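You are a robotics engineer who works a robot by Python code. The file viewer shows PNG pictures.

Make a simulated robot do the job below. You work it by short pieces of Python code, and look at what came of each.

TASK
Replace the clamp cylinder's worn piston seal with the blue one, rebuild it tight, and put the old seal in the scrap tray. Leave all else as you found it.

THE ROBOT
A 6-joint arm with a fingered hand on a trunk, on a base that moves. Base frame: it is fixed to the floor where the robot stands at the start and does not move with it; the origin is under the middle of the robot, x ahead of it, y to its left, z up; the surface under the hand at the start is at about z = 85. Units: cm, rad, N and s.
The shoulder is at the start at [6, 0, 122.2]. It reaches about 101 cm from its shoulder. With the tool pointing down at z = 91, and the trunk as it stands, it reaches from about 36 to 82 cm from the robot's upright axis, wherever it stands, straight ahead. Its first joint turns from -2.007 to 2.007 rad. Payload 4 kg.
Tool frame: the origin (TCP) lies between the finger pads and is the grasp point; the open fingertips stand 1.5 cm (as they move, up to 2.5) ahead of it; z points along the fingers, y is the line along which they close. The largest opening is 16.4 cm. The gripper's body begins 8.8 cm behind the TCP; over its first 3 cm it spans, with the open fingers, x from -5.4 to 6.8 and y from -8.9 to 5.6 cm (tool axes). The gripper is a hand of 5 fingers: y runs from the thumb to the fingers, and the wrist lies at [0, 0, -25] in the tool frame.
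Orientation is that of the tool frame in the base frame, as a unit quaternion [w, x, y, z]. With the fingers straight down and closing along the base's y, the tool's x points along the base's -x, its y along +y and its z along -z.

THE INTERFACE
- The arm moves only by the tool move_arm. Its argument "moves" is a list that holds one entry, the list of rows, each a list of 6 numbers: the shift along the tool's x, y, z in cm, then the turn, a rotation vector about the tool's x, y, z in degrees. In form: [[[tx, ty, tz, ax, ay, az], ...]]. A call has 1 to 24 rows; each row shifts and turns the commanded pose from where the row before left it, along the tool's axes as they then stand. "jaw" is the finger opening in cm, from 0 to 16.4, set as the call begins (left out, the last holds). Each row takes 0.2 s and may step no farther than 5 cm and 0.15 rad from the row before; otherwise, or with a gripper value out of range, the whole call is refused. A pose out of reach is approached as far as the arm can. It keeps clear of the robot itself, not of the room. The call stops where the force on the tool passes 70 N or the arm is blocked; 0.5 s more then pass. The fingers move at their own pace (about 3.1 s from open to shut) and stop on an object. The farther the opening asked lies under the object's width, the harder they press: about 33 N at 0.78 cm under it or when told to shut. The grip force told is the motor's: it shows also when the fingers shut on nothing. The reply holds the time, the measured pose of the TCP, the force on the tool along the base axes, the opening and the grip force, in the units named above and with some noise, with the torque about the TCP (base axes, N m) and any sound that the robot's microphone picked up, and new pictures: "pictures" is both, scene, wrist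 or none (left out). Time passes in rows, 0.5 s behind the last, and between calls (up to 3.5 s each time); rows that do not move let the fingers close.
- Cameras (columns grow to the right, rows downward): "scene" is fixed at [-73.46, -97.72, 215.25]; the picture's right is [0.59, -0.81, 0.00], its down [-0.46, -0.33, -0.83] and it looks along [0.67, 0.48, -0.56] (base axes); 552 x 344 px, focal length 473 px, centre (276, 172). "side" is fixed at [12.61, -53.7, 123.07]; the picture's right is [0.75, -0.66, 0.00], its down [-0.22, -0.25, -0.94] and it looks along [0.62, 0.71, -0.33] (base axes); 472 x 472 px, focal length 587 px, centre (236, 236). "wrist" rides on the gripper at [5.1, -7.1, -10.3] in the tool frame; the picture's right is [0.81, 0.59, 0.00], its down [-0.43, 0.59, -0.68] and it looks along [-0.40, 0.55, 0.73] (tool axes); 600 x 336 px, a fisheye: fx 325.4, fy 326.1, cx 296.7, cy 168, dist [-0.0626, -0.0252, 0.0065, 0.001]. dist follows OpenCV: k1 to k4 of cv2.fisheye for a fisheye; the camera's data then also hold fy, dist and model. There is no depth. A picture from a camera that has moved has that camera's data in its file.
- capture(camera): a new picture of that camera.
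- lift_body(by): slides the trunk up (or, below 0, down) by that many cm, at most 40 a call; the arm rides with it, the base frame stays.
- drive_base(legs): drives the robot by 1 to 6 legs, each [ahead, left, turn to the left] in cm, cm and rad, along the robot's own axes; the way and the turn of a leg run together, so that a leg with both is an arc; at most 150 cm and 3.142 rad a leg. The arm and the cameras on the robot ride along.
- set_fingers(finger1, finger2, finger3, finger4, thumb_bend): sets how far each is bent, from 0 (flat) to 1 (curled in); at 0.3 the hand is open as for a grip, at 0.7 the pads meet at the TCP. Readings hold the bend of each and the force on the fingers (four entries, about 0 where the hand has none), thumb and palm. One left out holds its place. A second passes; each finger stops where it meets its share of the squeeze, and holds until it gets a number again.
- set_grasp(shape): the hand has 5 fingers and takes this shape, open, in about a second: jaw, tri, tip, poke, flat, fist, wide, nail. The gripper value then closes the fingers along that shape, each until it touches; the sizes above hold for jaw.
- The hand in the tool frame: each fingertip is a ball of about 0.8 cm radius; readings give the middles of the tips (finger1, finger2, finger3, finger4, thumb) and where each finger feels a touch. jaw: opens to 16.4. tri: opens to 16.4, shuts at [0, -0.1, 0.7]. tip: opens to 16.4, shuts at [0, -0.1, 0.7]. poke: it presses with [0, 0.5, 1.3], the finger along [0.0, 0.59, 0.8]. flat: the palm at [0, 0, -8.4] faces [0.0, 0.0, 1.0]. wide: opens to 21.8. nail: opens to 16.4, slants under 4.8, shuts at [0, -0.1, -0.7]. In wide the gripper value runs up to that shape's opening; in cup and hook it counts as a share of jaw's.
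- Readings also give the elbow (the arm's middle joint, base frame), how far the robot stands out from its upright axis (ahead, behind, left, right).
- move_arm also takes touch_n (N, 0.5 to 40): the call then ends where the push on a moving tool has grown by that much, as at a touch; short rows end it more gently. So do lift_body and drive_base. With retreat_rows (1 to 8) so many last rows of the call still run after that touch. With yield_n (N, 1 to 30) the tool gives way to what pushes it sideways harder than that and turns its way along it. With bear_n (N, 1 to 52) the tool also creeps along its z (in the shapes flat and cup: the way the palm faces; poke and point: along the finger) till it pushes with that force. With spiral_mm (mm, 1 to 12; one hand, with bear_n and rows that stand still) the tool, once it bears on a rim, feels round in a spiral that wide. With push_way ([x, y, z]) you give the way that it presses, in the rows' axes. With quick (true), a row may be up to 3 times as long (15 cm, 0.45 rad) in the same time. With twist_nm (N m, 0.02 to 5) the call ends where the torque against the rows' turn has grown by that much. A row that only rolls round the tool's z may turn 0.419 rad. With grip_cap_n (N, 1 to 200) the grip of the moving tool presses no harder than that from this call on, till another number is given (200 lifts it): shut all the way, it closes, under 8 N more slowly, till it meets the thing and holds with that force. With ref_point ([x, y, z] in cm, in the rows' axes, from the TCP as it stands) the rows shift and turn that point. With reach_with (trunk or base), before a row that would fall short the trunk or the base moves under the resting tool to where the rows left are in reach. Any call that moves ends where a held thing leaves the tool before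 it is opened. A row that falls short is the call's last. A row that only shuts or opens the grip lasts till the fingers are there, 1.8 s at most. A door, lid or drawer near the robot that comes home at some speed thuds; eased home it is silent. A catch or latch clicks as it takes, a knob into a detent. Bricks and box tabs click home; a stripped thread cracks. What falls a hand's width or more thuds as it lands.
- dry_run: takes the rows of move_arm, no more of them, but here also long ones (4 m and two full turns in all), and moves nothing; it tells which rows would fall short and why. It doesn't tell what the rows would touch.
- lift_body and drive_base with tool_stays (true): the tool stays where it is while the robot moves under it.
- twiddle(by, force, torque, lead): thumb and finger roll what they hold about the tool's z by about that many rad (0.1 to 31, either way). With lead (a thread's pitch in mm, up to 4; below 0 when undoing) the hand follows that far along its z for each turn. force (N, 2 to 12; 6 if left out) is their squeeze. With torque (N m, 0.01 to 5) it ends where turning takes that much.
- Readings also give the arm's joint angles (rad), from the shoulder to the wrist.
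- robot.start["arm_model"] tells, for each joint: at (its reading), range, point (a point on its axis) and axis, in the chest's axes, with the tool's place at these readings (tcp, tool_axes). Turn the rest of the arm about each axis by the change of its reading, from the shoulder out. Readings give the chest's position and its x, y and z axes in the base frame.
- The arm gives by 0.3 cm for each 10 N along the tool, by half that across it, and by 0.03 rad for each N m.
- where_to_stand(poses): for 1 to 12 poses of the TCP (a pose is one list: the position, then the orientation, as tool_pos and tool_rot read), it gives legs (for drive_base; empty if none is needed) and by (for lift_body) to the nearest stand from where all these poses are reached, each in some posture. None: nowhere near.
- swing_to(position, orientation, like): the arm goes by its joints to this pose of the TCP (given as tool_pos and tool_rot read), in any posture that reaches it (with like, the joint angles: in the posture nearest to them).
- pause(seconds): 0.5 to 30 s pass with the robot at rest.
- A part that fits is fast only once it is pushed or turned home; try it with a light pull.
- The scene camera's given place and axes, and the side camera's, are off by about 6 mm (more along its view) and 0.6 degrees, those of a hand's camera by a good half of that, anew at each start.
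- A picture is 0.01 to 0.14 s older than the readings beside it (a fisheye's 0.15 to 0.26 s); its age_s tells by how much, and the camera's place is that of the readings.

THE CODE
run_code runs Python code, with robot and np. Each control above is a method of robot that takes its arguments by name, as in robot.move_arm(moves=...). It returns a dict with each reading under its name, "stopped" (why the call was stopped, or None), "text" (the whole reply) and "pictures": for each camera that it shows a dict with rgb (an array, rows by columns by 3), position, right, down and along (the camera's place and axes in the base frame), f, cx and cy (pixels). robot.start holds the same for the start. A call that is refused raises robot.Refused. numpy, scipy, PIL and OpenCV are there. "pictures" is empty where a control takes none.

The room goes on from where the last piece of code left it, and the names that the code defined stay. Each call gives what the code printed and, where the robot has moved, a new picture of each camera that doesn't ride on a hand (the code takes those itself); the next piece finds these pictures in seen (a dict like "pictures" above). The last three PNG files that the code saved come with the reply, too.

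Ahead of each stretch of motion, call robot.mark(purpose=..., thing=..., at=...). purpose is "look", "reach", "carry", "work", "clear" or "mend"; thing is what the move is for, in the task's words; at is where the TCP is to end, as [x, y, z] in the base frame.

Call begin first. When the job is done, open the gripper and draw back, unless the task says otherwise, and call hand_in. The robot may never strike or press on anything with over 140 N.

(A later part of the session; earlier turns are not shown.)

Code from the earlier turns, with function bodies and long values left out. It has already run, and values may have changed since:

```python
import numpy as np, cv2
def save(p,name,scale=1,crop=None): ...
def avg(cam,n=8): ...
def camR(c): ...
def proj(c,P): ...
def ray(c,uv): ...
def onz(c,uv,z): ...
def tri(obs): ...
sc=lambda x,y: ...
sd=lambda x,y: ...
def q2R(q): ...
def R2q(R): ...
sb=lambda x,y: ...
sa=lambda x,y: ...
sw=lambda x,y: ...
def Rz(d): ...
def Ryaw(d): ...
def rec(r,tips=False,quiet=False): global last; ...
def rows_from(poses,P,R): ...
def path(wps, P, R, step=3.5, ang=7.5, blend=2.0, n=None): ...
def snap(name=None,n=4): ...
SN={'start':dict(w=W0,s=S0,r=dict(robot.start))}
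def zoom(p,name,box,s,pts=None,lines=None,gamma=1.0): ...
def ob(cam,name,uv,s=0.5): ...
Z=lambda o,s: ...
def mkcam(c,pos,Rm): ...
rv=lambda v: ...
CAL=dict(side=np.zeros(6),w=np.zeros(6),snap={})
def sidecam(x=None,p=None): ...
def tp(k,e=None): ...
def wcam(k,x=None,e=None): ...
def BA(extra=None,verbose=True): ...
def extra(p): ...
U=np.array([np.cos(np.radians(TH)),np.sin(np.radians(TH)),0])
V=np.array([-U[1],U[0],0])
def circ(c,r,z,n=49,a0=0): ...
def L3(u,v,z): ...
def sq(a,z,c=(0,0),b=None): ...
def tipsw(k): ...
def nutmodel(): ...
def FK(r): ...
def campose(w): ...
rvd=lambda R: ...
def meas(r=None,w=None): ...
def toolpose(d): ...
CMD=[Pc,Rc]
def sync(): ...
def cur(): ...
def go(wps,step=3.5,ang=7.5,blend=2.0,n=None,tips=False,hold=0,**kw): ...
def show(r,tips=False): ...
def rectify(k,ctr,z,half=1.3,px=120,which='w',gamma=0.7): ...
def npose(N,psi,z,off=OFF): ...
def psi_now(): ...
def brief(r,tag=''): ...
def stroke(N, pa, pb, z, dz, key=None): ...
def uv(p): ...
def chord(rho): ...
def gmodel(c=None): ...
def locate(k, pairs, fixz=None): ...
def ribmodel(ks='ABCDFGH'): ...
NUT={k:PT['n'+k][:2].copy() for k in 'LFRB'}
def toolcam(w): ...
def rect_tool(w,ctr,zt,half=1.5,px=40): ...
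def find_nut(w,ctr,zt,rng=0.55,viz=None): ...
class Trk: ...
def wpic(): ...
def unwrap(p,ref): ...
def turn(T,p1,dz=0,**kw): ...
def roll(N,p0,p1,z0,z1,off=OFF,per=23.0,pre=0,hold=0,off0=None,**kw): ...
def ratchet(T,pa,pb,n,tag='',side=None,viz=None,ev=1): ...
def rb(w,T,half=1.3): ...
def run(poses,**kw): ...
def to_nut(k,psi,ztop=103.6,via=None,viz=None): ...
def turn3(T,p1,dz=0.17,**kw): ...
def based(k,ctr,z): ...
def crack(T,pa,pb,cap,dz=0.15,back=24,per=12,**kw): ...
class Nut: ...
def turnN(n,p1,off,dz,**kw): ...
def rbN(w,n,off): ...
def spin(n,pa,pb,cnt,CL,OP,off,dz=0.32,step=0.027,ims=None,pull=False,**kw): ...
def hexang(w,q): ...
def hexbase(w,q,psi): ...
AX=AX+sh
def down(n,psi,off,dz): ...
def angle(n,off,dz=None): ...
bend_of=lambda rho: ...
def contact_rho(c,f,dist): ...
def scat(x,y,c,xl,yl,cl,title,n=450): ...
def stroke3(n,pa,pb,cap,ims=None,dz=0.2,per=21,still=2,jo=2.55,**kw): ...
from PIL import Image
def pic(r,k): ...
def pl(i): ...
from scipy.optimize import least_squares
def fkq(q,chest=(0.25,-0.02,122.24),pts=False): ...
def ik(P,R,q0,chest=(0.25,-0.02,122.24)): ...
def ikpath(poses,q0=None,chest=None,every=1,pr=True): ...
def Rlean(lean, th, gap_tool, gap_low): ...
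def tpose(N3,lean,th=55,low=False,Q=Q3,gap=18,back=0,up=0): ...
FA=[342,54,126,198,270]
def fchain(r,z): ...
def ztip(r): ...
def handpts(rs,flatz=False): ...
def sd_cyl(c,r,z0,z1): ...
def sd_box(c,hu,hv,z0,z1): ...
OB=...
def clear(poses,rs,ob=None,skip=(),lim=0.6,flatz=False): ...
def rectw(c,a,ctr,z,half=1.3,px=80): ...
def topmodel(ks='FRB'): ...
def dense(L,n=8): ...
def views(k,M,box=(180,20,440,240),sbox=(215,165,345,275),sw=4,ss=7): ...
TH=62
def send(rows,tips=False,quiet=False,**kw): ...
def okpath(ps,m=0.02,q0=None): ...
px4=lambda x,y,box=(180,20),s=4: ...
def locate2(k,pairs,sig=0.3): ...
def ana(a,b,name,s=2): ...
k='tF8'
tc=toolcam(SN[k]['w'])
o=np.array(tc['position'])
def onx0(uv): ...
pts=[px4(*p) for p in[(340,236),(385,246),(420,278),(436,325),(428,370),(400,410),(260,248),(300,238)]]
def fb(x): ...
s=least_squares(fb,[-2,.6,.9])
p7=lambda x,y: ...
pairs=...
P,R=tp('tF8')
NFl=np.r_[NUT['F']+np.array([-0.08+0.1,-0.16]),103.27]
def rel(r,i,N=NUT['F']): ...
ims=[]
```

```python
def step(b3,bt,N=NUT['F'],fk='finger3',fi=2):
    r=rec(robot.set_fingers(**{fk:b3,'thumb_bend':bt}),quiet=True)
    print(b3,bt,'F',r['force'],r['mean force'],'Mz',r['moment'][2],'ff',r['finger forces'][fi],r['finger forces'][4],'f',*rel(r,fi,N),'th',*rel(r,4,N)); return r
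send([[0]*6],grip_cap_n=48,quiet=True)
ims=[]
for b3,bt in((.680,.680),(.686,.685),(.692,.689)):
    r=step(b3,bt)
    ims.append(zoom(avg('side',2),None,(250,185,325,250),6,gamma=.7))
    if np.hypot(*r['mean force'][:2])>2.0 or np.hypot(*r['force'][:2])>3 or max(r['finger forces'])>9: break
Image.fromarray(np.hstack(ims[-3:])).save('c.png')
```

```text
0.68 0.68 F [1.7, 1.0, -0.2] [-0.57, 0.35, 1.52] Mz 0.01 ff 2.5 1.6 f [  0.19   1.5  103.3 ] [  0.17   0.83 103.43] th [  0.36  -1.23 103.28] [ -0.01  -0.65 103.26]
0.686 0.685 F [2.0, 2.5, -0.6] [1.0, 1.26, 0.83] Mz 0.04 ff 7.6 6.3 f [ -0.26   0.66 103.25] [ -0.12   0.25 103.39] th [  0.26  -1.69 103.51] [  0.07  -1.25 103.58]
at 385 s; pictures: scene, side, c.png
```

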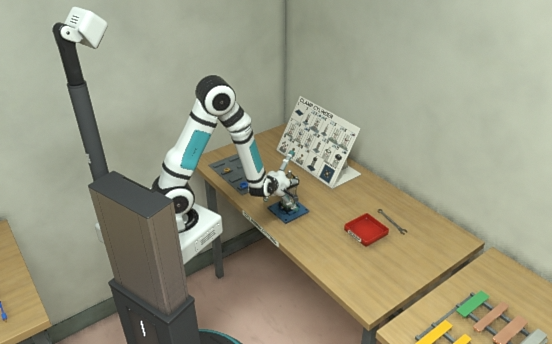

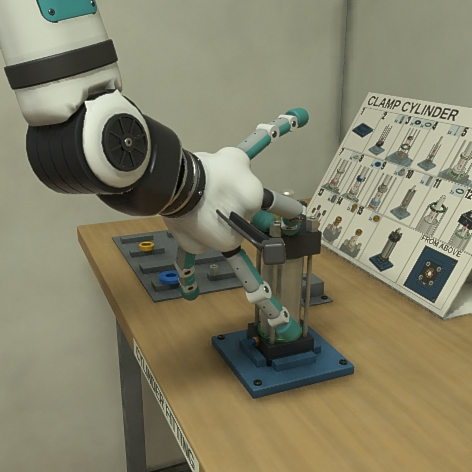

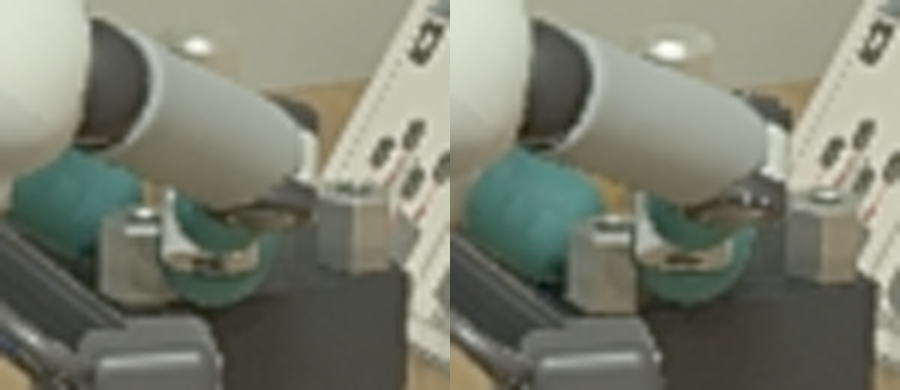

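```python
r=rec(robot.pause(seconds=0.5),True); T=np.array(r['fingertips']); Qa=(T[2]+T[4])/2; print(Qa,rel(r,2),rel(r,4))
Nc=np.r_[NUT['F']+[-0.08,-0.16],103.27]
if min(r['finger forces'][2],r['finger forces'][4])>3:
    robot.mark(purpose='work',thing='tie-rod nut',at=[float(x) for x in tpose(Nc,-125,TH,True,Q=Qa)[0]])
    P0,R0=cur(); ps=path([tpose(Nc,-172,TH,True,Q=Qa)],P0,R0,n=2)+[tpose(Nc,l,TH,True,Q=Qa) for l in(-169,-164,-159,-154,-150)]
    if okpath(ps,0.005):
        r=run(ps,tips=True); print(rel(r,2),rel(r,4))
snap('tF10'); views('tF10',topmodel())
```

```text
t 385.9 P [ 54.76 -11.33 103.13] rv [ -5.1  -62.25  23.54] F [0.3, 2.2, -0.1] M [0.04, 0.05, 0.06] w 9.69 g 6.7 ff [0.0, 0.0, 7.8, 0.0, 6.4, 0.1] STOP: None
   tips [[10.96, -3.64, -1.0], [6.83, 9.3, -0.94], [-0.44, 0.6, 0.43], [-11.12, -3.57, -0.97], [0.0, -1.78, 0.47]] bend [0.09, 0.09, 0.71, 0.03, 0.63] j [0.497, 0.393, 0.0, 2.506, 2.393, 0.895, 1.449]
   extra {'mean force': [1.23, 1.81, 0.54], 'touch': [None, None, [-0.43, 0.16, 0.49], None, [-0.09, -1.28, 0.21]]}
[-0.22 -0.59  0.45] (array([ -0.26,   0.66, 103.25]), array([ -0.09,   0.25, 103.33])) (array([  0.26,  -1.69, 103.51]), array([ -0.07,  -1.23, 103.57]))
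joint margin [1.31 0.71 0.05 0.43 0.44 1.37] max step 0.16 end [0.64 0.48 2.32 1.78 0.98 1.64]
t 387.7 P [ 54.84 -11.05 102.92] rv [  6.55 -63.01  43.12] F [2.4, 1.2, 0.5] M [0.0, 0.04, -0.01] w 9.7 g 6.5 ff [0.0, 0.1, 6.8, 0.0, 6.5, 0.1] STOP: None
   tips [[10.96, -3.64, -1.0], [6.83, 9.3, -0.94], [-0.68, 0.6, 0.47], [-11.12, -3.57, -0.97], [0.04, -1.67, 0.34]] bend [0.09, 0.09, 0.7, 0.03, 0.63] j [0.642, 0.48, 0.0, 2.318, 1.773, 0.974, 1.641]
   extra {'touch': [None, None, [-0.46, 0.1, 0.51], None, [-0.23, -1.2, 0.28]]}
(array([ -0.59,   1.13, 103.32]), array([ -0.31,   0.66, 103.26])) (array([  0.5 ,  -0.99, 103.4 ]), array([  0.24,  -0.53, 103.52]))
at 388 s; pictures: scene, side, a.png, b.png
```

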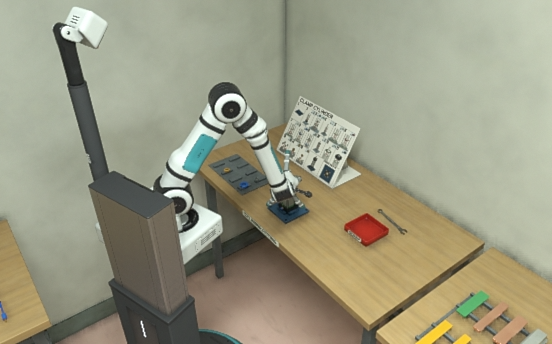

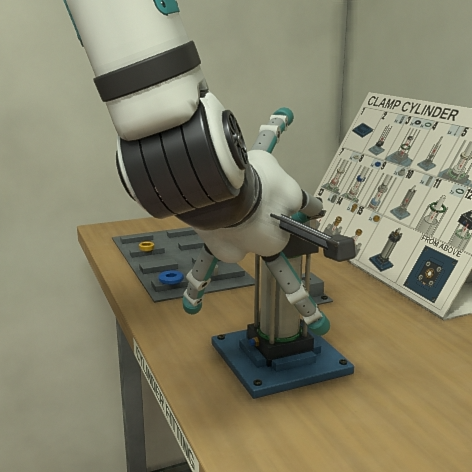

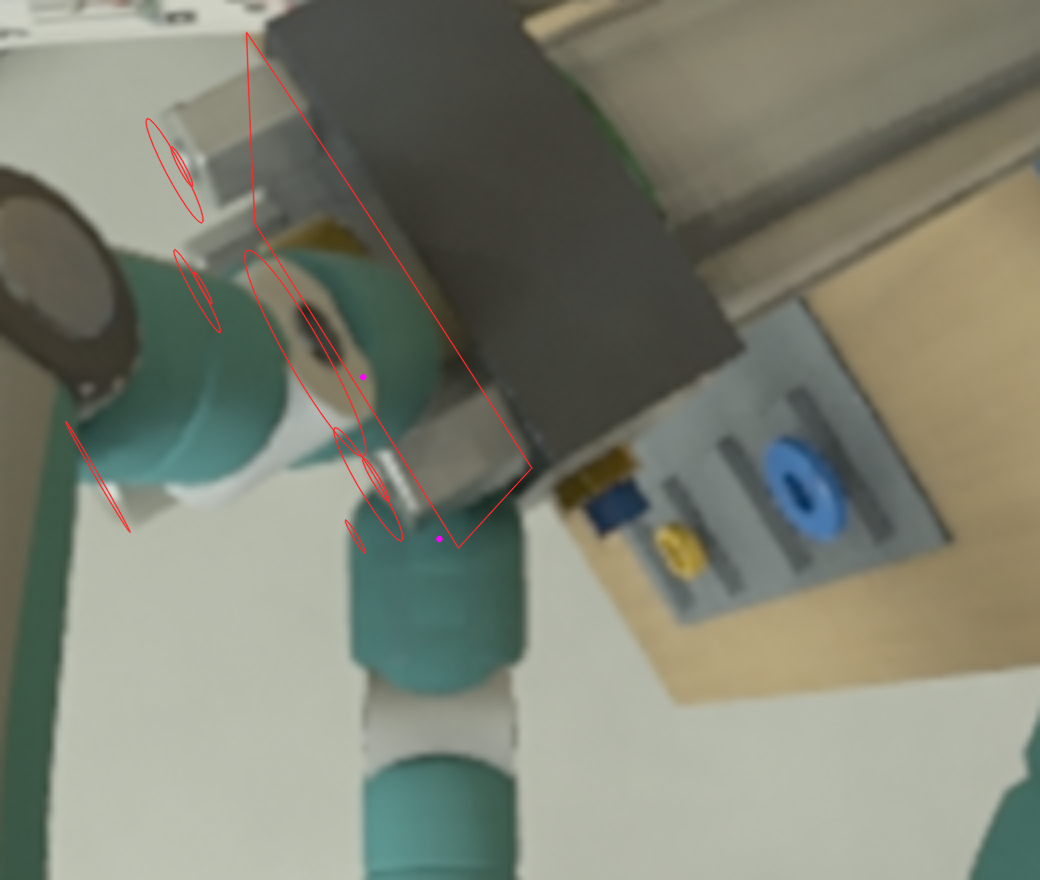

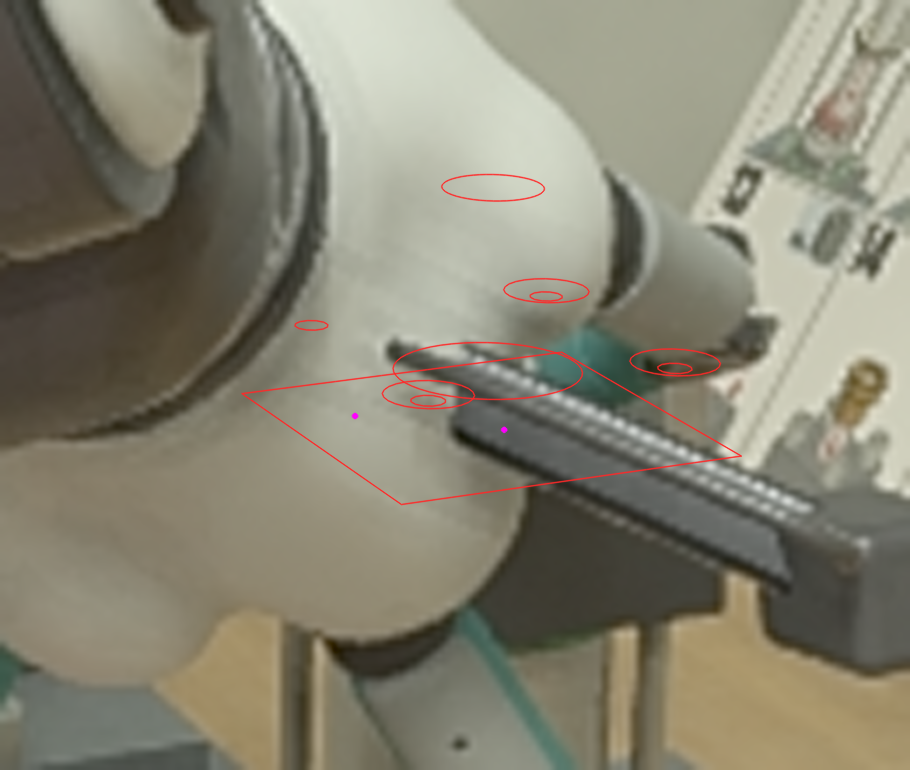

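```python
P0,R0=cur(); Nc=Nc+[0.08,0.05,-0.05]
ps=[tpose(Nc,l,TH,True,Q=Qa) for l in(-146,-140,-134,-128,-123,-120)]
if okpath(ps,0.005):
    r=run(ps,tips=True); print(rel(r,2),rel(r,4))
snap('tF11'); 
imw=[zoom(SN[k]['w'],None,(255,100,325,170),6,gamma=.7) for k in('tF9','tF10','tF11')]
Image.fromarray(np.hstack(imw)).save('c.png')
```

```text
joint margin [1.27 0.82 0.29 1.18 0.19 1.18] max step 0.14 end [0.68 0.66 1.95 1.18 1.23 1.82]
t 389.5 P [ 54.86 -11.79 103.03] rv [ 23.48 -61.93  68.9 ] F [0.9, -3.6, 0.8] M [-0.02, -0.05, -0.03] w 9.76 g 3.7 ff [0.0, 0.0, 2.0, 0.1, 5.0, 0.0] STOP: stopped in row 6: the held thing left the tool; the commanded pose is now the measured one
   tips [[10.89, -3.48, -0.84], [6.83, 9.3, -0.94], [-0.83, 1.05, 0.77], [-11.12, -3.57, -0.97], [0.01, -1.22, 0.47]] bend [0.09, 0.09, 0.67, 0.03, 0.66] j [0.684, 0.653, 0.0, 1.957, 1.187, 1.223, 1.824]
   extra {'touch': [None, None, [-0.76, 0.37, 1.01], None, [-0.29, -0.8, 0.85]], 'stopped in row 6': 'the held thing left the tool; the commanded pose is now the measured one'}
(array([ -1.17,   1.03, 102.98]), array([ -0.45,   0.93, 102.99])) (array([  0.75,  -0.48, 103.02]), array([  0.54,   0.13, 102.98]))
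at 392 s; pictures: scene, side, c.png
```

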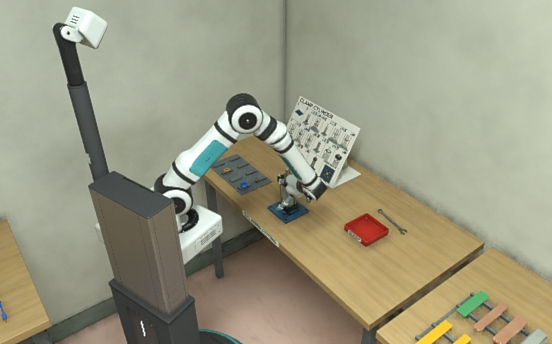

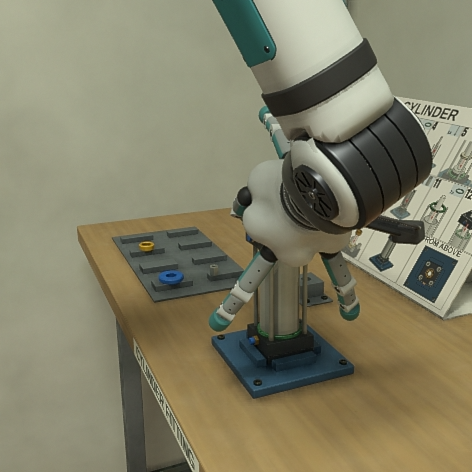

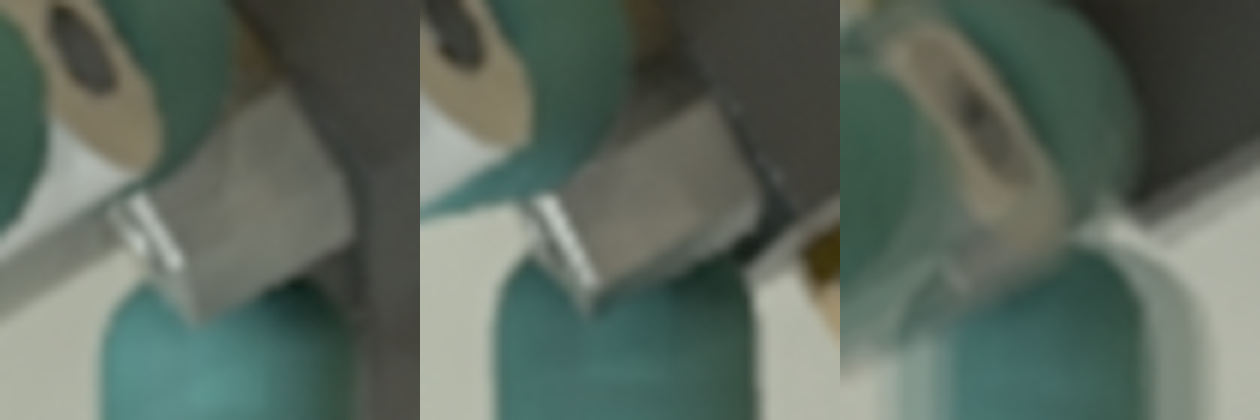

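```python
robot.mark(purpose='clear',thing='tie-rod nut',at=[float(x) for x in CMD[0]+[0,0,0.8]])
r=rec(robot.set_fingers(finger3=.645,thumb_bend=.65),True)
def handpts(rs,flatz=False):
    pts=[];rad=[];nm=[]
    for i,(a,r) in enumerate(zip(FA,rs)):
        c=fchain(r+0.27*(r<6),0.7 if (flatz and r<9.1) else ztip(r)); e=np.array([np.cos(np.radians(a)),np.sin(np.radians(a))])
        for j in range(3):
            for s in np.linspace(0,1,(7,5,4)[j])[1:]:
                p=c[j]+(c[j+1]-c[j])*s; pts.append(np.r_[e*p[0],p[1]]); rad.append((1.0,0.93,0.92)[j]); nm.append('%s.%d'%('1234T'[i],j+(s==1 and j==2)))
    for a in range(0,360,30):
        for r,z,q in((4.0,-10.0,1.6),(2.0,-10.0,1.6),(3.5,-13,1.8)): pts.append([r*np.cos(np.radians(a)),r*np.sin(np.radians(a)),z]); rad.append(q); nm.append('palm')
    pts+= [[0,0,-10],[5.6,-7.8,-11.3]]; rad+=[1.6,2.5]; nm+=['palm','cam']
    return np.array(pts),np.array(rad),nm
OB['nL']=sd_cyl(NUT['L'],.28,102,103.5)
NB=np.r_[NUT['B'],103.27]; QL=np.array([-0.33,-0.12,0.5])
for th in (45,52):
    for l in(-185,-178,-170,-150,-130,-122): print(th,l,end=' '); clear([tpose(NB,l,th,True,Q=QL)],[11.5,11.5,1.3,11.5,1.3],skip=['nB'],lim=.35)
    ikpath([tpose(NB,l,th,True) for l in(-125,-150,-170,-180)])
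snap('tF12'); views('tF12',topmodel())
```

```text
t 393.0 P [ 54.88 -11.53 103.1 ] rv [ 23.48 -61.93  68.9 ] F [-0.2, -0.8, -0.2] M [-0.03, 0.01, -0.02] w 9.69 g 0.6 ff [0.0, 0.1, 0.0, 0.0, 0.7, 0.1] STOP: None
   tips [[10.89, -3.48, -0.84], [6.83, 9.3, -0.94], [-1.22, 1.62, 0.7], [-11.12, -3.57, -0.97], [0.02, -1.72, 0.69]] bend [0.09, 0.09, 0.64, 0.03, 0.66] j [0.684, 0.653, 0.0, 1.958, 1.19, 1.222, 1.822]
   extra {'mean force': [-0.14, -1.7, 1.69], 'touch': [None, None, None, None, [-0.3, -1.11, 0.75]]}
45 -185 {'gland': (0.28, 'T.2', 0), 'head': (0.14, 'T.3', 0)}
45 -178 {'head': (0.14, 'T.3', 0)}
45 -170 {'head': (0.14, 'T.3', 0)}
45 -150 {'head': (0.18, '3.3', 0)}
45 -130 {'head': (0.14, '3.3', 0)}
45 -122 {'gland': (0.27, '3.2', 0), 'head': (0.14, '3.3', 0)}
0 [0.49 0.55 1.92 1.08 0.92 2.16]  
1 [0.42 0.4  2.16 1.51 0.61 2.13]  
2 [0.3  0.33 2.3  2.11 0.39 1.9 ]  
3 [0.23 0.31 2.33 2.6  0.31 1.62]  
52 -185 {'rod': (0.25, 'T.1', 0), 'gland': (0.23, 'T.2', 0), 'head': (0.16, 'T.3', 0), 'nR': (0.28, 'T.1', 0)}
52 -178 {'head': (0.16, 'T.3', 0), 'nR': (0.31, 'T.1', 0)}
52 -170 {'head': (0.16, 'T.3', 0)}
52 -150 {'head': (0.21, '3.3', 0)}
52 -130 {'head': (0.16, '3.3', 0)}
52 -122 {'rod': (0.26, '3.1', 0), 'gland': (0.23, '3.2', 0), 'head': (0.16, '3.3', 0)}
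0 [0.53 0.59 1.92 1.2  1.   2.02]  
1 [0.46 0.44 2.2  1.7  0.72 1.91]  
2 [0.33 0.36 2.35 2.34 0.56 1.65]  
3 [0.24 0.34 2.39 2.75 0.51 1.45]
at 393 s; pictures: scene, side, a.png, b.png
```

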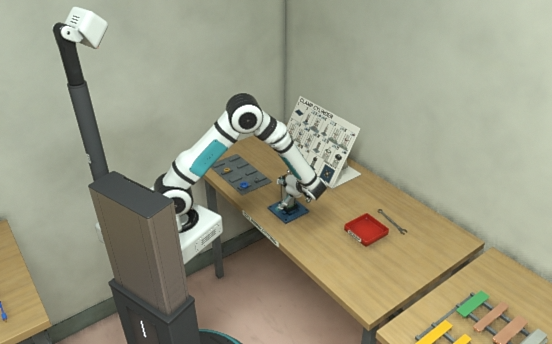

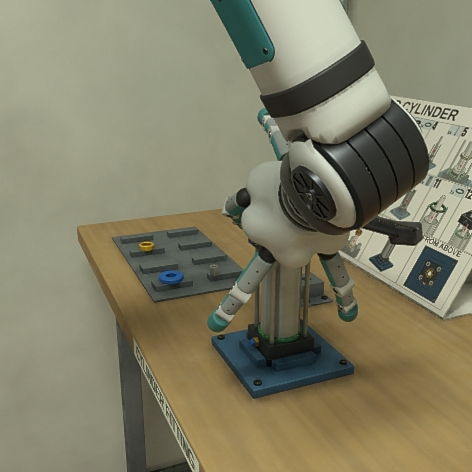

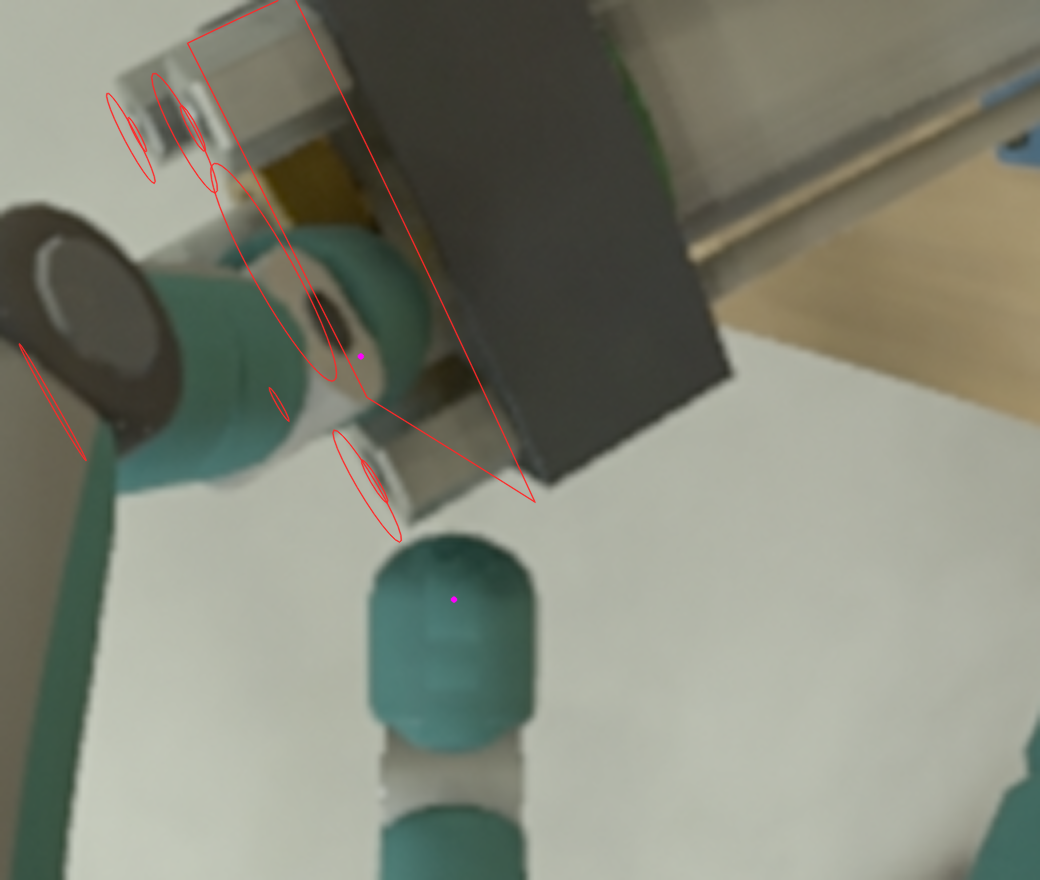

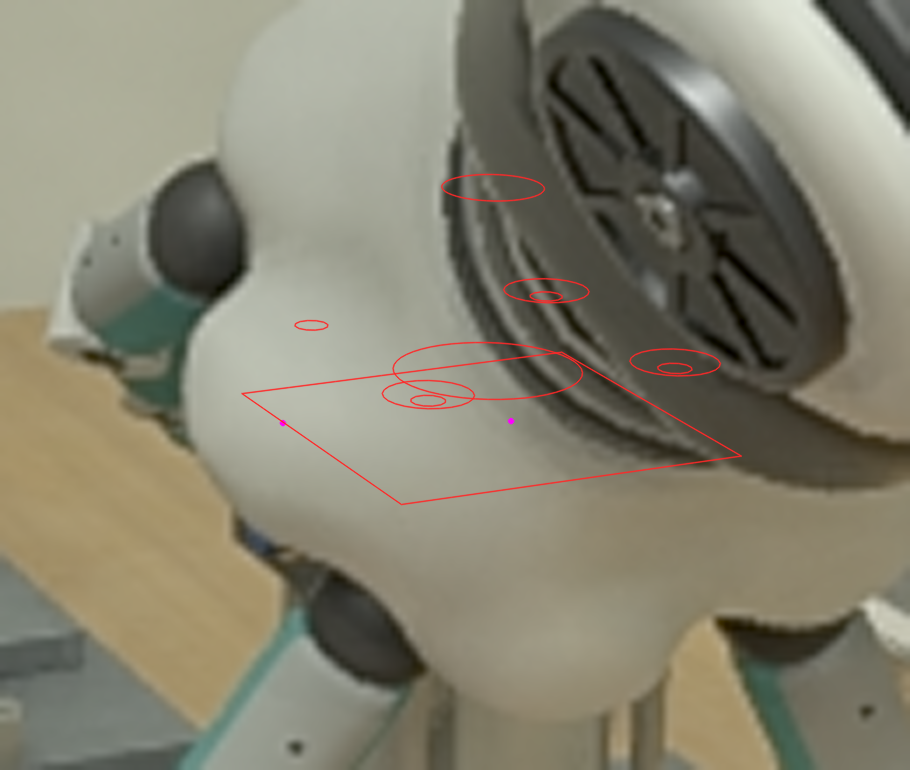

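```python
from scipy.optimize import minimize
def headsegs(cam):
    o=np.array(cam); cu,cv_=(o[:2]-AX[:2])@U[:2],(o[:2]-AX[:2])@V[:2]; a=2.95; S=[]
    vis={'+u':cu>a,'-u':cu<-a,'+v':cv_>a,'-v':cv_<-a}; top=o[2]>102.2
    E={'+u':((a,-a),(a,a)),'-u':((-a,-a),(-a,a)),'+v':((-a,a),(a,a)),'-v':((-a,-a),(a,-a))}
    for k,(p,q) in E.items():
        if vis[k]: S.append((L3(*p,99.7),L3(*q,99.7)))
        elif top: S.append((L3(*p,102.2),L3(*q,102.2)))
    for su in(1,-1):
        for sv in(1,-1):
            if vis['+u' if su>0 else '-u']!=vis['+v' if sv>0 else '-v']: S.append((L3(su*a,sv*a,99.7),L3(su*a,sv*a,102.2)))
    return S
def cylsegs(cam,c,r,z0,z1):
    d=np.array(c)[:2]-np.array(cam)[:2]; D=np.linalg.norm(d); d/=D; n=np.array([-d[1],d[0]]); s=r/D
    return [(np.r_[np.array(c)[:2]+r*(sg*n*np.sqrt(1-s*s)-d*s),z0],np.r_[np.array(c)[:2]+r*(sg*n*np.sqrt(1-s*s)-d*s),z1]) for sg in(1,-1)]
def edgefit(k,segs,sig=0.3,rng=0.45,pr=True):
    c=wcam(k,e=np.zeros(6)); a=SN[k]['w']['f32']; g=cv2.GaussianBlur(np.sqrt(np.maximum(a,1)),(0,0),0.9)
    gx=cv2.Sobel(g,cv2.CV_32F,1,0)/8; gy=cv2.Sobel(g,cv2.CV_32F,0,1)/8
    ok=1-cv2.GaussianBlur(cv2.dilate(((a[...,1]-a[...,0])>18).astype(np.uint8),np.ones((7,7),np.uint8)).astype(np.float32),(0,0),1)
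    Pp=[];Dd=[]
    for p,q in segs:
        n=max(2,int(np.linalg.norm(q-p)/0.15)); t=(np.arange(n)+.5)/n; Pp.append(p+np.outer(t,q-p)); Dd.append(np.tile((q-p)/np.linalg.norm(q-p),(n,1)))
    Pp=np.vstack(Pp);Dd=np.vstack(Dd); u0=proj(c,Pp); T=proj(c,Pp+0.05*Dd)-u0; T/=np.linalg.norm(T,axis=1)[:,None]; Nn=np.c_[-T[:,1],T[:,0]]
    J=np.stack([(proj(c,Pp-0.1*e)-u0)/0.1 for e in np.eye(3)],2)
    sm=lambda I,u:cv2.remap(I,(u[:,0]-.5).astype(np.float32)[None],(u[:,1]-.5).astype(np.float32)[None],cv2.INTER_LINEAR)[0]
    w=sm(ok,u0)
    def sc(t):
        u=u0+J@t; e=np.linalg.norm(sm(gx,u)*Nn[:,:1]+sm(gy,u)*Nn[:,1:],axis=1); return -(w*np.tanh(e/1.2)).sum()+ (t@t)/sig**2*0.5
    G=np.arange(-rng,rng+.01,0.09); cand=sorted((sc(np.array([x,y,z])),x,y,z) for x in G for y in G for z in G)[:4]
    s=min((minimize(sc,np.array(b[1:]),method='Nelder-Mead',options=dict(xatol=.003,fatol=.01,initial_simplex=np.array(b[1:])+np.vstack([np.zeros(3),0.05*np.eye(3)]))) for b in cand),key=lambda s:s.fun)
    CAL['snap'][k]=np.r_[s.x,0,0,0]; P=tp(k)[0]
    if pr: print('edgefit',k,'shift',s.x.round(2),'score %.2f'%(-s.fun/w.sum()),'vs CMD',(P-CMD[0]).round(2))
    return P-CMD[0]
def topsegs(k,ks='FRB'):
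    o=wcam(k)['position']; S=headsegs(o)+cylsegs(o,AX,.8,103.6,106)
    for n in ks: S+=cylsegs(o,NUT[n],.71,102.4,103.5)
    return S
for k in('tF8','tF12'): edgefit(k,topsegs(k))
THB=52
def qp(xy,z,l,th,low=True,Q=QL,gap=18): return tpose(np.r_[np.array(xy)[:2],z],l,th,low,Q=Q,gap=gap)
dB=(np.array(NUT['B'])-AX[:2])/3
P0,R0=cur()
wps=[(P0+[0,0,1.0],None),qp(NUT['F'],106.2,-126,60),qp(AX[:2]-1.2*dB,107.9,-138,57),qp(AX[:2]+1.6*dB,107.9,-152,55),qp(NUT['B']+0.2*dB,106,-165,53),qp(NUT['B'],104.2,-174,THB),qp(NUT['B']+[-.05,-.12],103.35,-176,THB)]
ps=path(wps,P0,R0,step=1.3,blend=.6); print(len(ps))
if clear(ps[1:],[11.5,11.5,2.0,11.5,1.8])>0.1 and okpath(ps):
    robot.mark(purpose='reach',thing='tie-rod nut',at=[float(x) for x in ps[-1][0]])
    r=run(ps+[ps[-1]],tips=True); snap('tB0',6); eB=edgefit('tB0',topsegs('tB0')); views('tB0',topmodel()); print(tipsw('tB0')[[2,4]]-np.r_[NUT['B'],0])
```

```text
edgefit tF8 shift [0.22 0.18 0.22] score 0.64 vs CMD [-0.14  0.59  0.85]
edgefit tF12 shift [-0.05  0.21  0.17] score 0.51 vs CMD [-0.04  0.3   0.18]
12
{'head': (0.37, 'T.3', 10), 'nR': (0.2, 'T.1', 10), 'nB': (0.44, '3.3', 10)}
joint margin [1.27 0.63 0.2  0.29 0.19 1.04] max step 0.25 end [0.28 0.35 2.37 2.57 0.52 1.54]
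t 396.0 P [ 60.22  -8.54 103.56] rv [ -6.33 -51.92  20.41] F [-0.6, 0.3, -0.4] M [0.0, 0.01, -0.01] w 9.66 g 0.0 ff [0.0, 0.1, 0.0, 0.1, 0.0, 0.0] STOP: None
   tips [[10.89, -3.48, -0.84], [6.83, 9.3, -0.94], [-1.22, 1.62, 0.7], [-11.12, -3.57, -0.97], [-0.01, -1.87, 0.66]] bend [0.09, 0.09, 0.64, 0.03, 0.65] j [0.281, 0.342, 0.0, 2.368, 2.566, 0.52, 1.55]
edgefit tB0 shift [0.14 0.09 0.03] score 0.55 vs CMD [0.06 0.22 0.16]
[[  0.23   2.05 103.63]
 [  0.4   -1.64 103.59]]
at 396 s; pictures: scene, side, a.png, b.png
```

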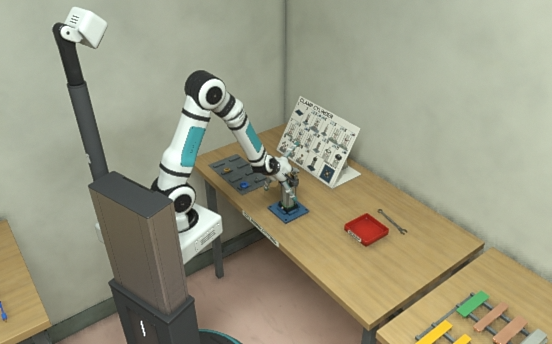

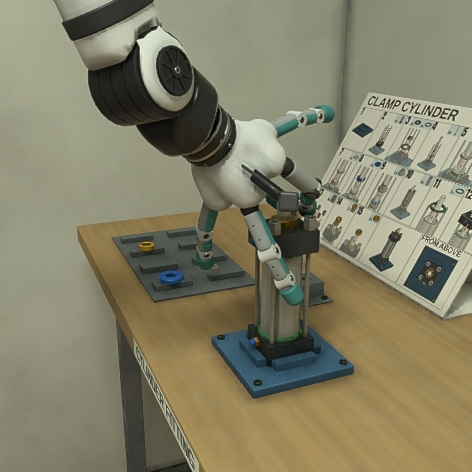

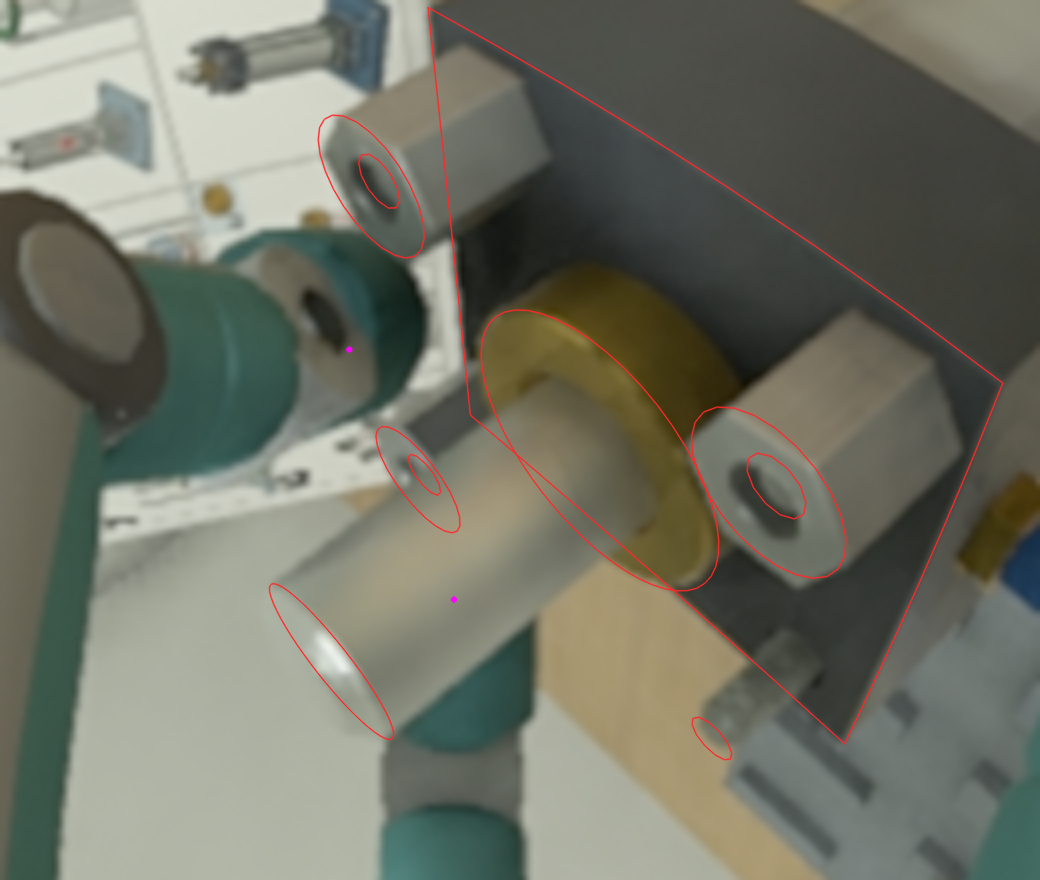

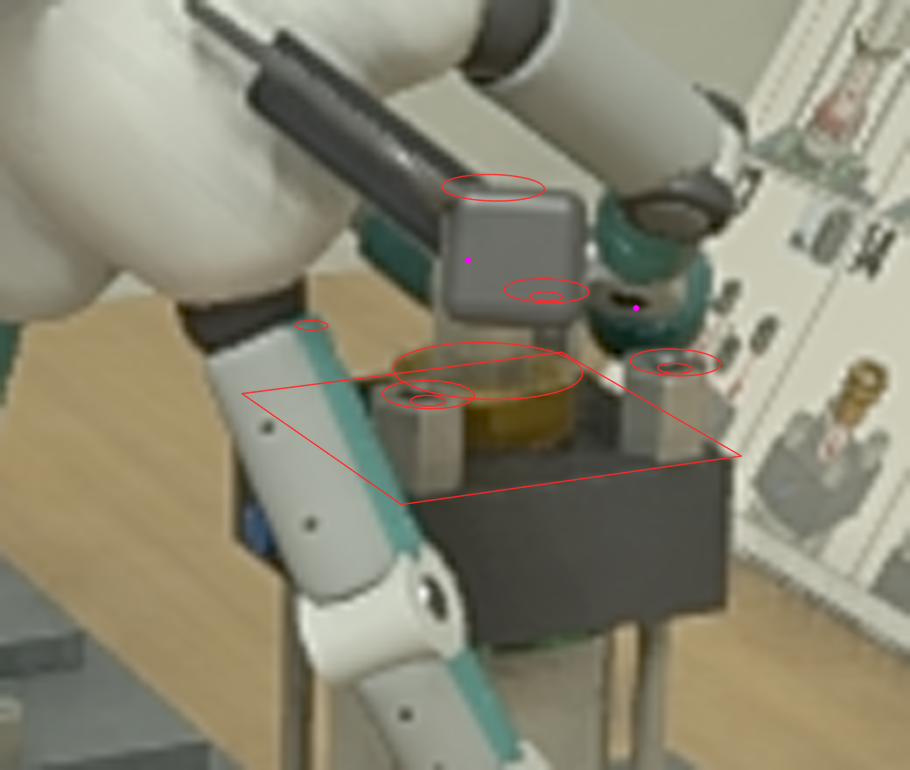

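```python
def rel(r,i,N,e):
    P,R=cur(); t=r.get('touch'); W=P+R@np.array(r['fingertips'][i])+e-np.r_[N,0]
    return np.round(W,2),(None if not t or t[i] is None else np.round(P+R@np.array(t[i])+e-np.r_[N,0],2))
def rep(r,N,e,fi=2): print('t',r['time_s'],'F',r['force'],r.get('mean force',''),'Mz',r['moment'][2],'ff',r['finger forces'][fi],r['finger forces'][4],'tool',r['fingertips'][fi],r['fingertips'][4],'\n    f',*rel(r,fi,N,e),'th',*rel(r,4,N,e),r['stopped'] or '',{k:v for k,v in r.items() if 'sound' in k or 'hear' in k} or '')
NBc=np.r_[NUT['B']+[0.03,0],103.27]-eB
r=go([qp(NBc,NBc[2],-176,THB)],n=1,grip_cap_n=44,quiet=True)
r=rec(robot.set_fingers(finger3=.668,thumb_bend=.668),quiet=True); rep(r,NUT['B'],eB)
if np.hypot(*r['force'][:2])<2.5:
    r=rec(robot.set_fingers(finger3=.71,thumb_bend=.686),quiet=True); rep(r,NUT['B'],eB)
snap('tB1'); edgefit('tB1',topsegs('tB1')); views('tB1',topmodel())
```

```text
t 397.4 F [0.4, 0.1, 0.3] [0.09, 0.03, -0.05] Mz -0.01 ff 0.0 0.0 tool [-0.98, 1.2, 0.76] [-0.04, -1.58, 0.66] 
    f [  0.26   1.48 103.28] None th [  0.37  -1.46 103.31] None  
t 398.7 F [2.3, -0.8, 2.2] [0.18, 0.0, 1.4] Mz -0.01 ff 5.4 7.0 tool [-0.79, 1.11, 1.07] [-0.04, -0.94, 0.38] 
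    f [  0.42   1.34 102.96] [  0.07   0.82 102.95] th [ -0.02  -0.87 103.33] [ -0.2   -0.39 103.22]  
edgefit tB1 shift [0.52 0.04 0.01] score 0.47 vs CMD [0.57 0.21 0.11]
at 399 s; pictures: scene, side, a.png, b.png
```

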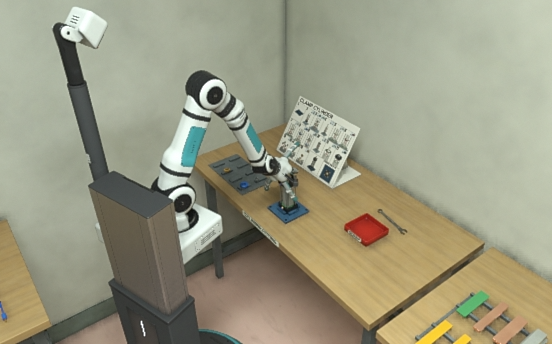

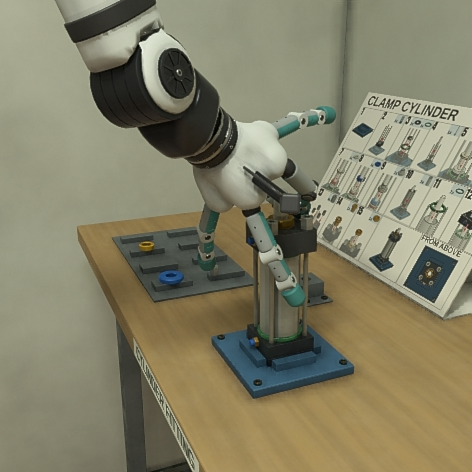

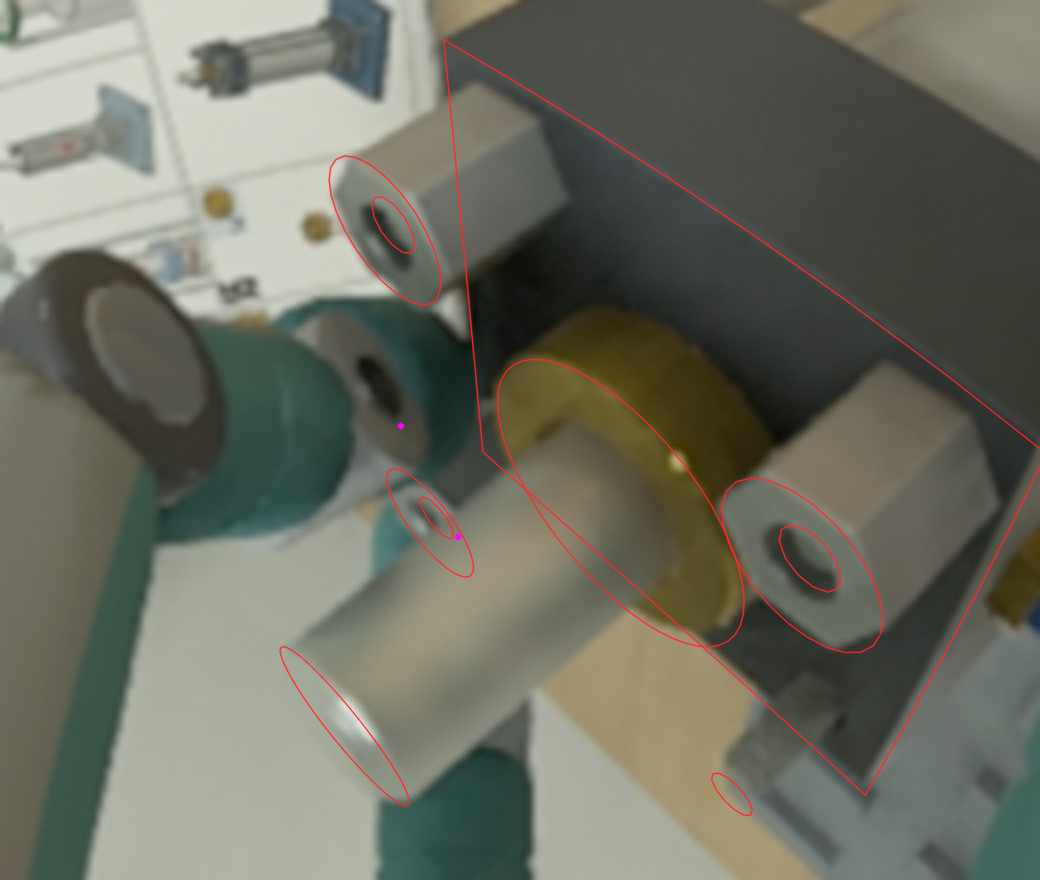

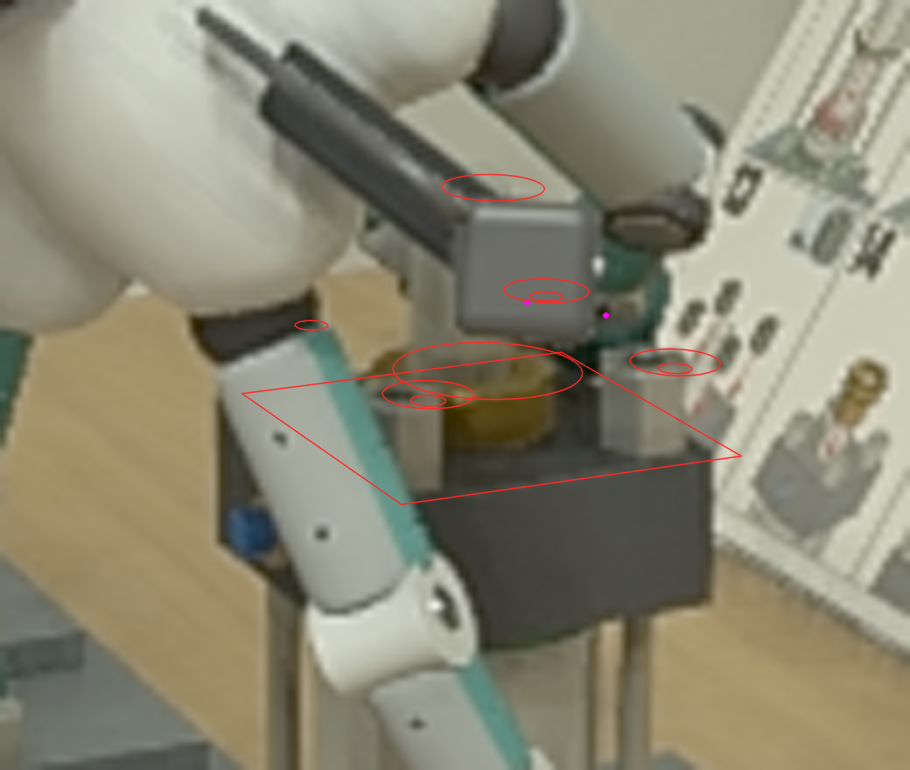

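```python
P0,R0=cur(); Qa=R0.T@(np.r_[NUT['B']+[-0.35,0.12],103.2]-eB-P0); NBc=np.r_[NUT['B'],103.2]-eB; print(Qa)
robot.mark(purpose='work',thing='tie-rod nut',at=[float(x) for x in qp(NBc,NBc[2],-128,THB,Q=Qa)[0]])
ims=[]
for ls in((-174,-170,-165,-160),(-156,-151,-146,-143),(-139,-134,-130,-128)):
    r=run([qp(NBc,NBc[2],l,THB,Q=Qa) for l in ls],quiet=True); rep(r,NUT['B'],eB)
    ims.append(zoom(wpic(),None,(240,80,350,190),4,gamma=.7))
    if r['stopped'] or np.hypot(*r['force'][:2])>4 or min(r['finger forces'][2],r['finger forces'][4])<2: break
Image.fromarray(np.hstack(ims)).save('c.png')
```

```text
[-0.11  0.11  0.25]
t 400.1 F [1.9, -0.4, 0.2]  Mz -0.06 ff 5.8 6.1 tool [-0.83, 0.94, 1.01] [-0.01, -0.76, 0.32] 
    f [  0.46   1.25 103.07] [ -0.21   1.02 103.27] th [  0.45  -0.75 103.3 ] [  0.19  -0.31 103.21]  
t 401.2 F [3.2, -0.4, 0.4]  Mz -0.02 ff 6.8 6.4 tool [-0.92, 0.96, 1.0] [-0.03, -0.74, 0.34] 
    f [  0.08   1.39 103.14] [ -0.36   1.05 103.32] th [  0.65  -0.55 103.29] [  0.16  -0.23 103.32]  
t 402.8 F [-0.2, 2.2, -0.1]  Mz 0.0 ff 2.7 0.0 tool [-0.27, 0.03, 0.6] [0.02, -1.3, 0.75] 
    f [  0.23   0.46 103.23] [ -0.03  -0.01 103.26] th [  1.41  -0.23 103.24] None stopped in row 4: the held thing left the tool; the commanded pose is now the measured one
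at 403 s; pictures: scene, side, c.png
```

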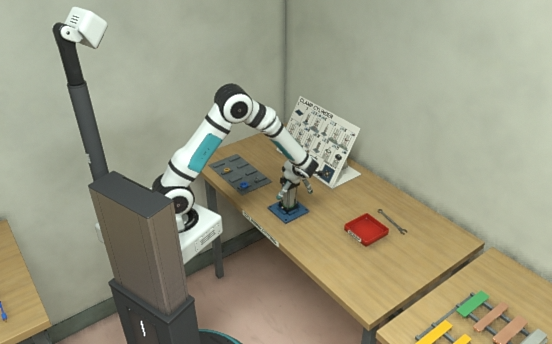

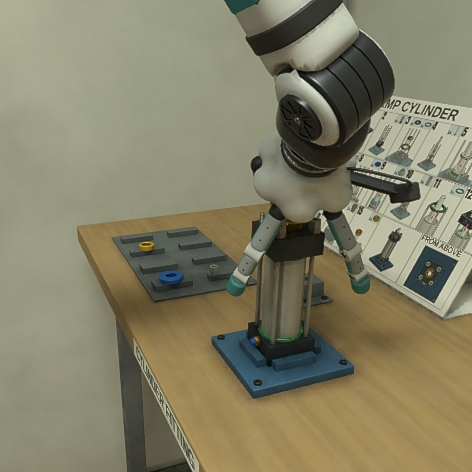

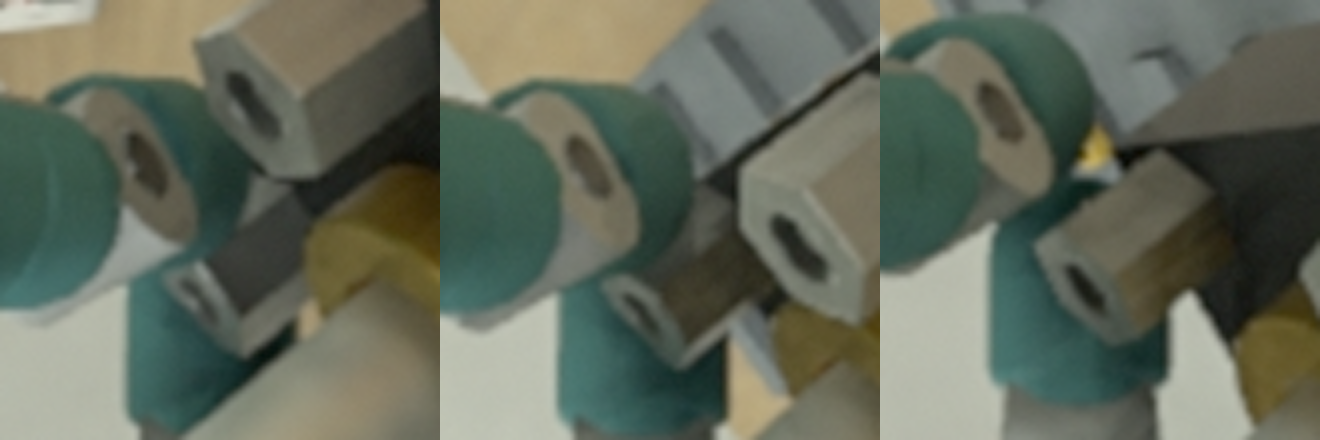

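```python
robot.mark(purpose='clear',thing='tie-rod nut',at=[float(x) for x in CMD[0]+[0,0,1.5]])
r=rec(robot.set_fingers(finger3=.645,thumb_bend=.652),quiet=True); rep(r,NUT['B'],eB)
snap('tB2'); edgefit('tB2',topsegs('tB2')); views('tB2',topmodel())
```

```text
t 403.9 F [-0.1, 0.2, -0.3] [-0.06, 0.63, 0.32] Mz -0.03 ff 0.0 0.0 tool [-1.19, 1.66, 0.8] [-0.08, -1.84, 0.57] 
    f [ -0.97   1.9  103.41] None th [  1.8   -0.51 103.56] None  
edgefit tB2 shift [-0.1   0.16  0.06] score 0.57 vs CMD [-0.08  0.09  0.1 ]
at 404 s; pictures: scene, side, a.png, b.png
```

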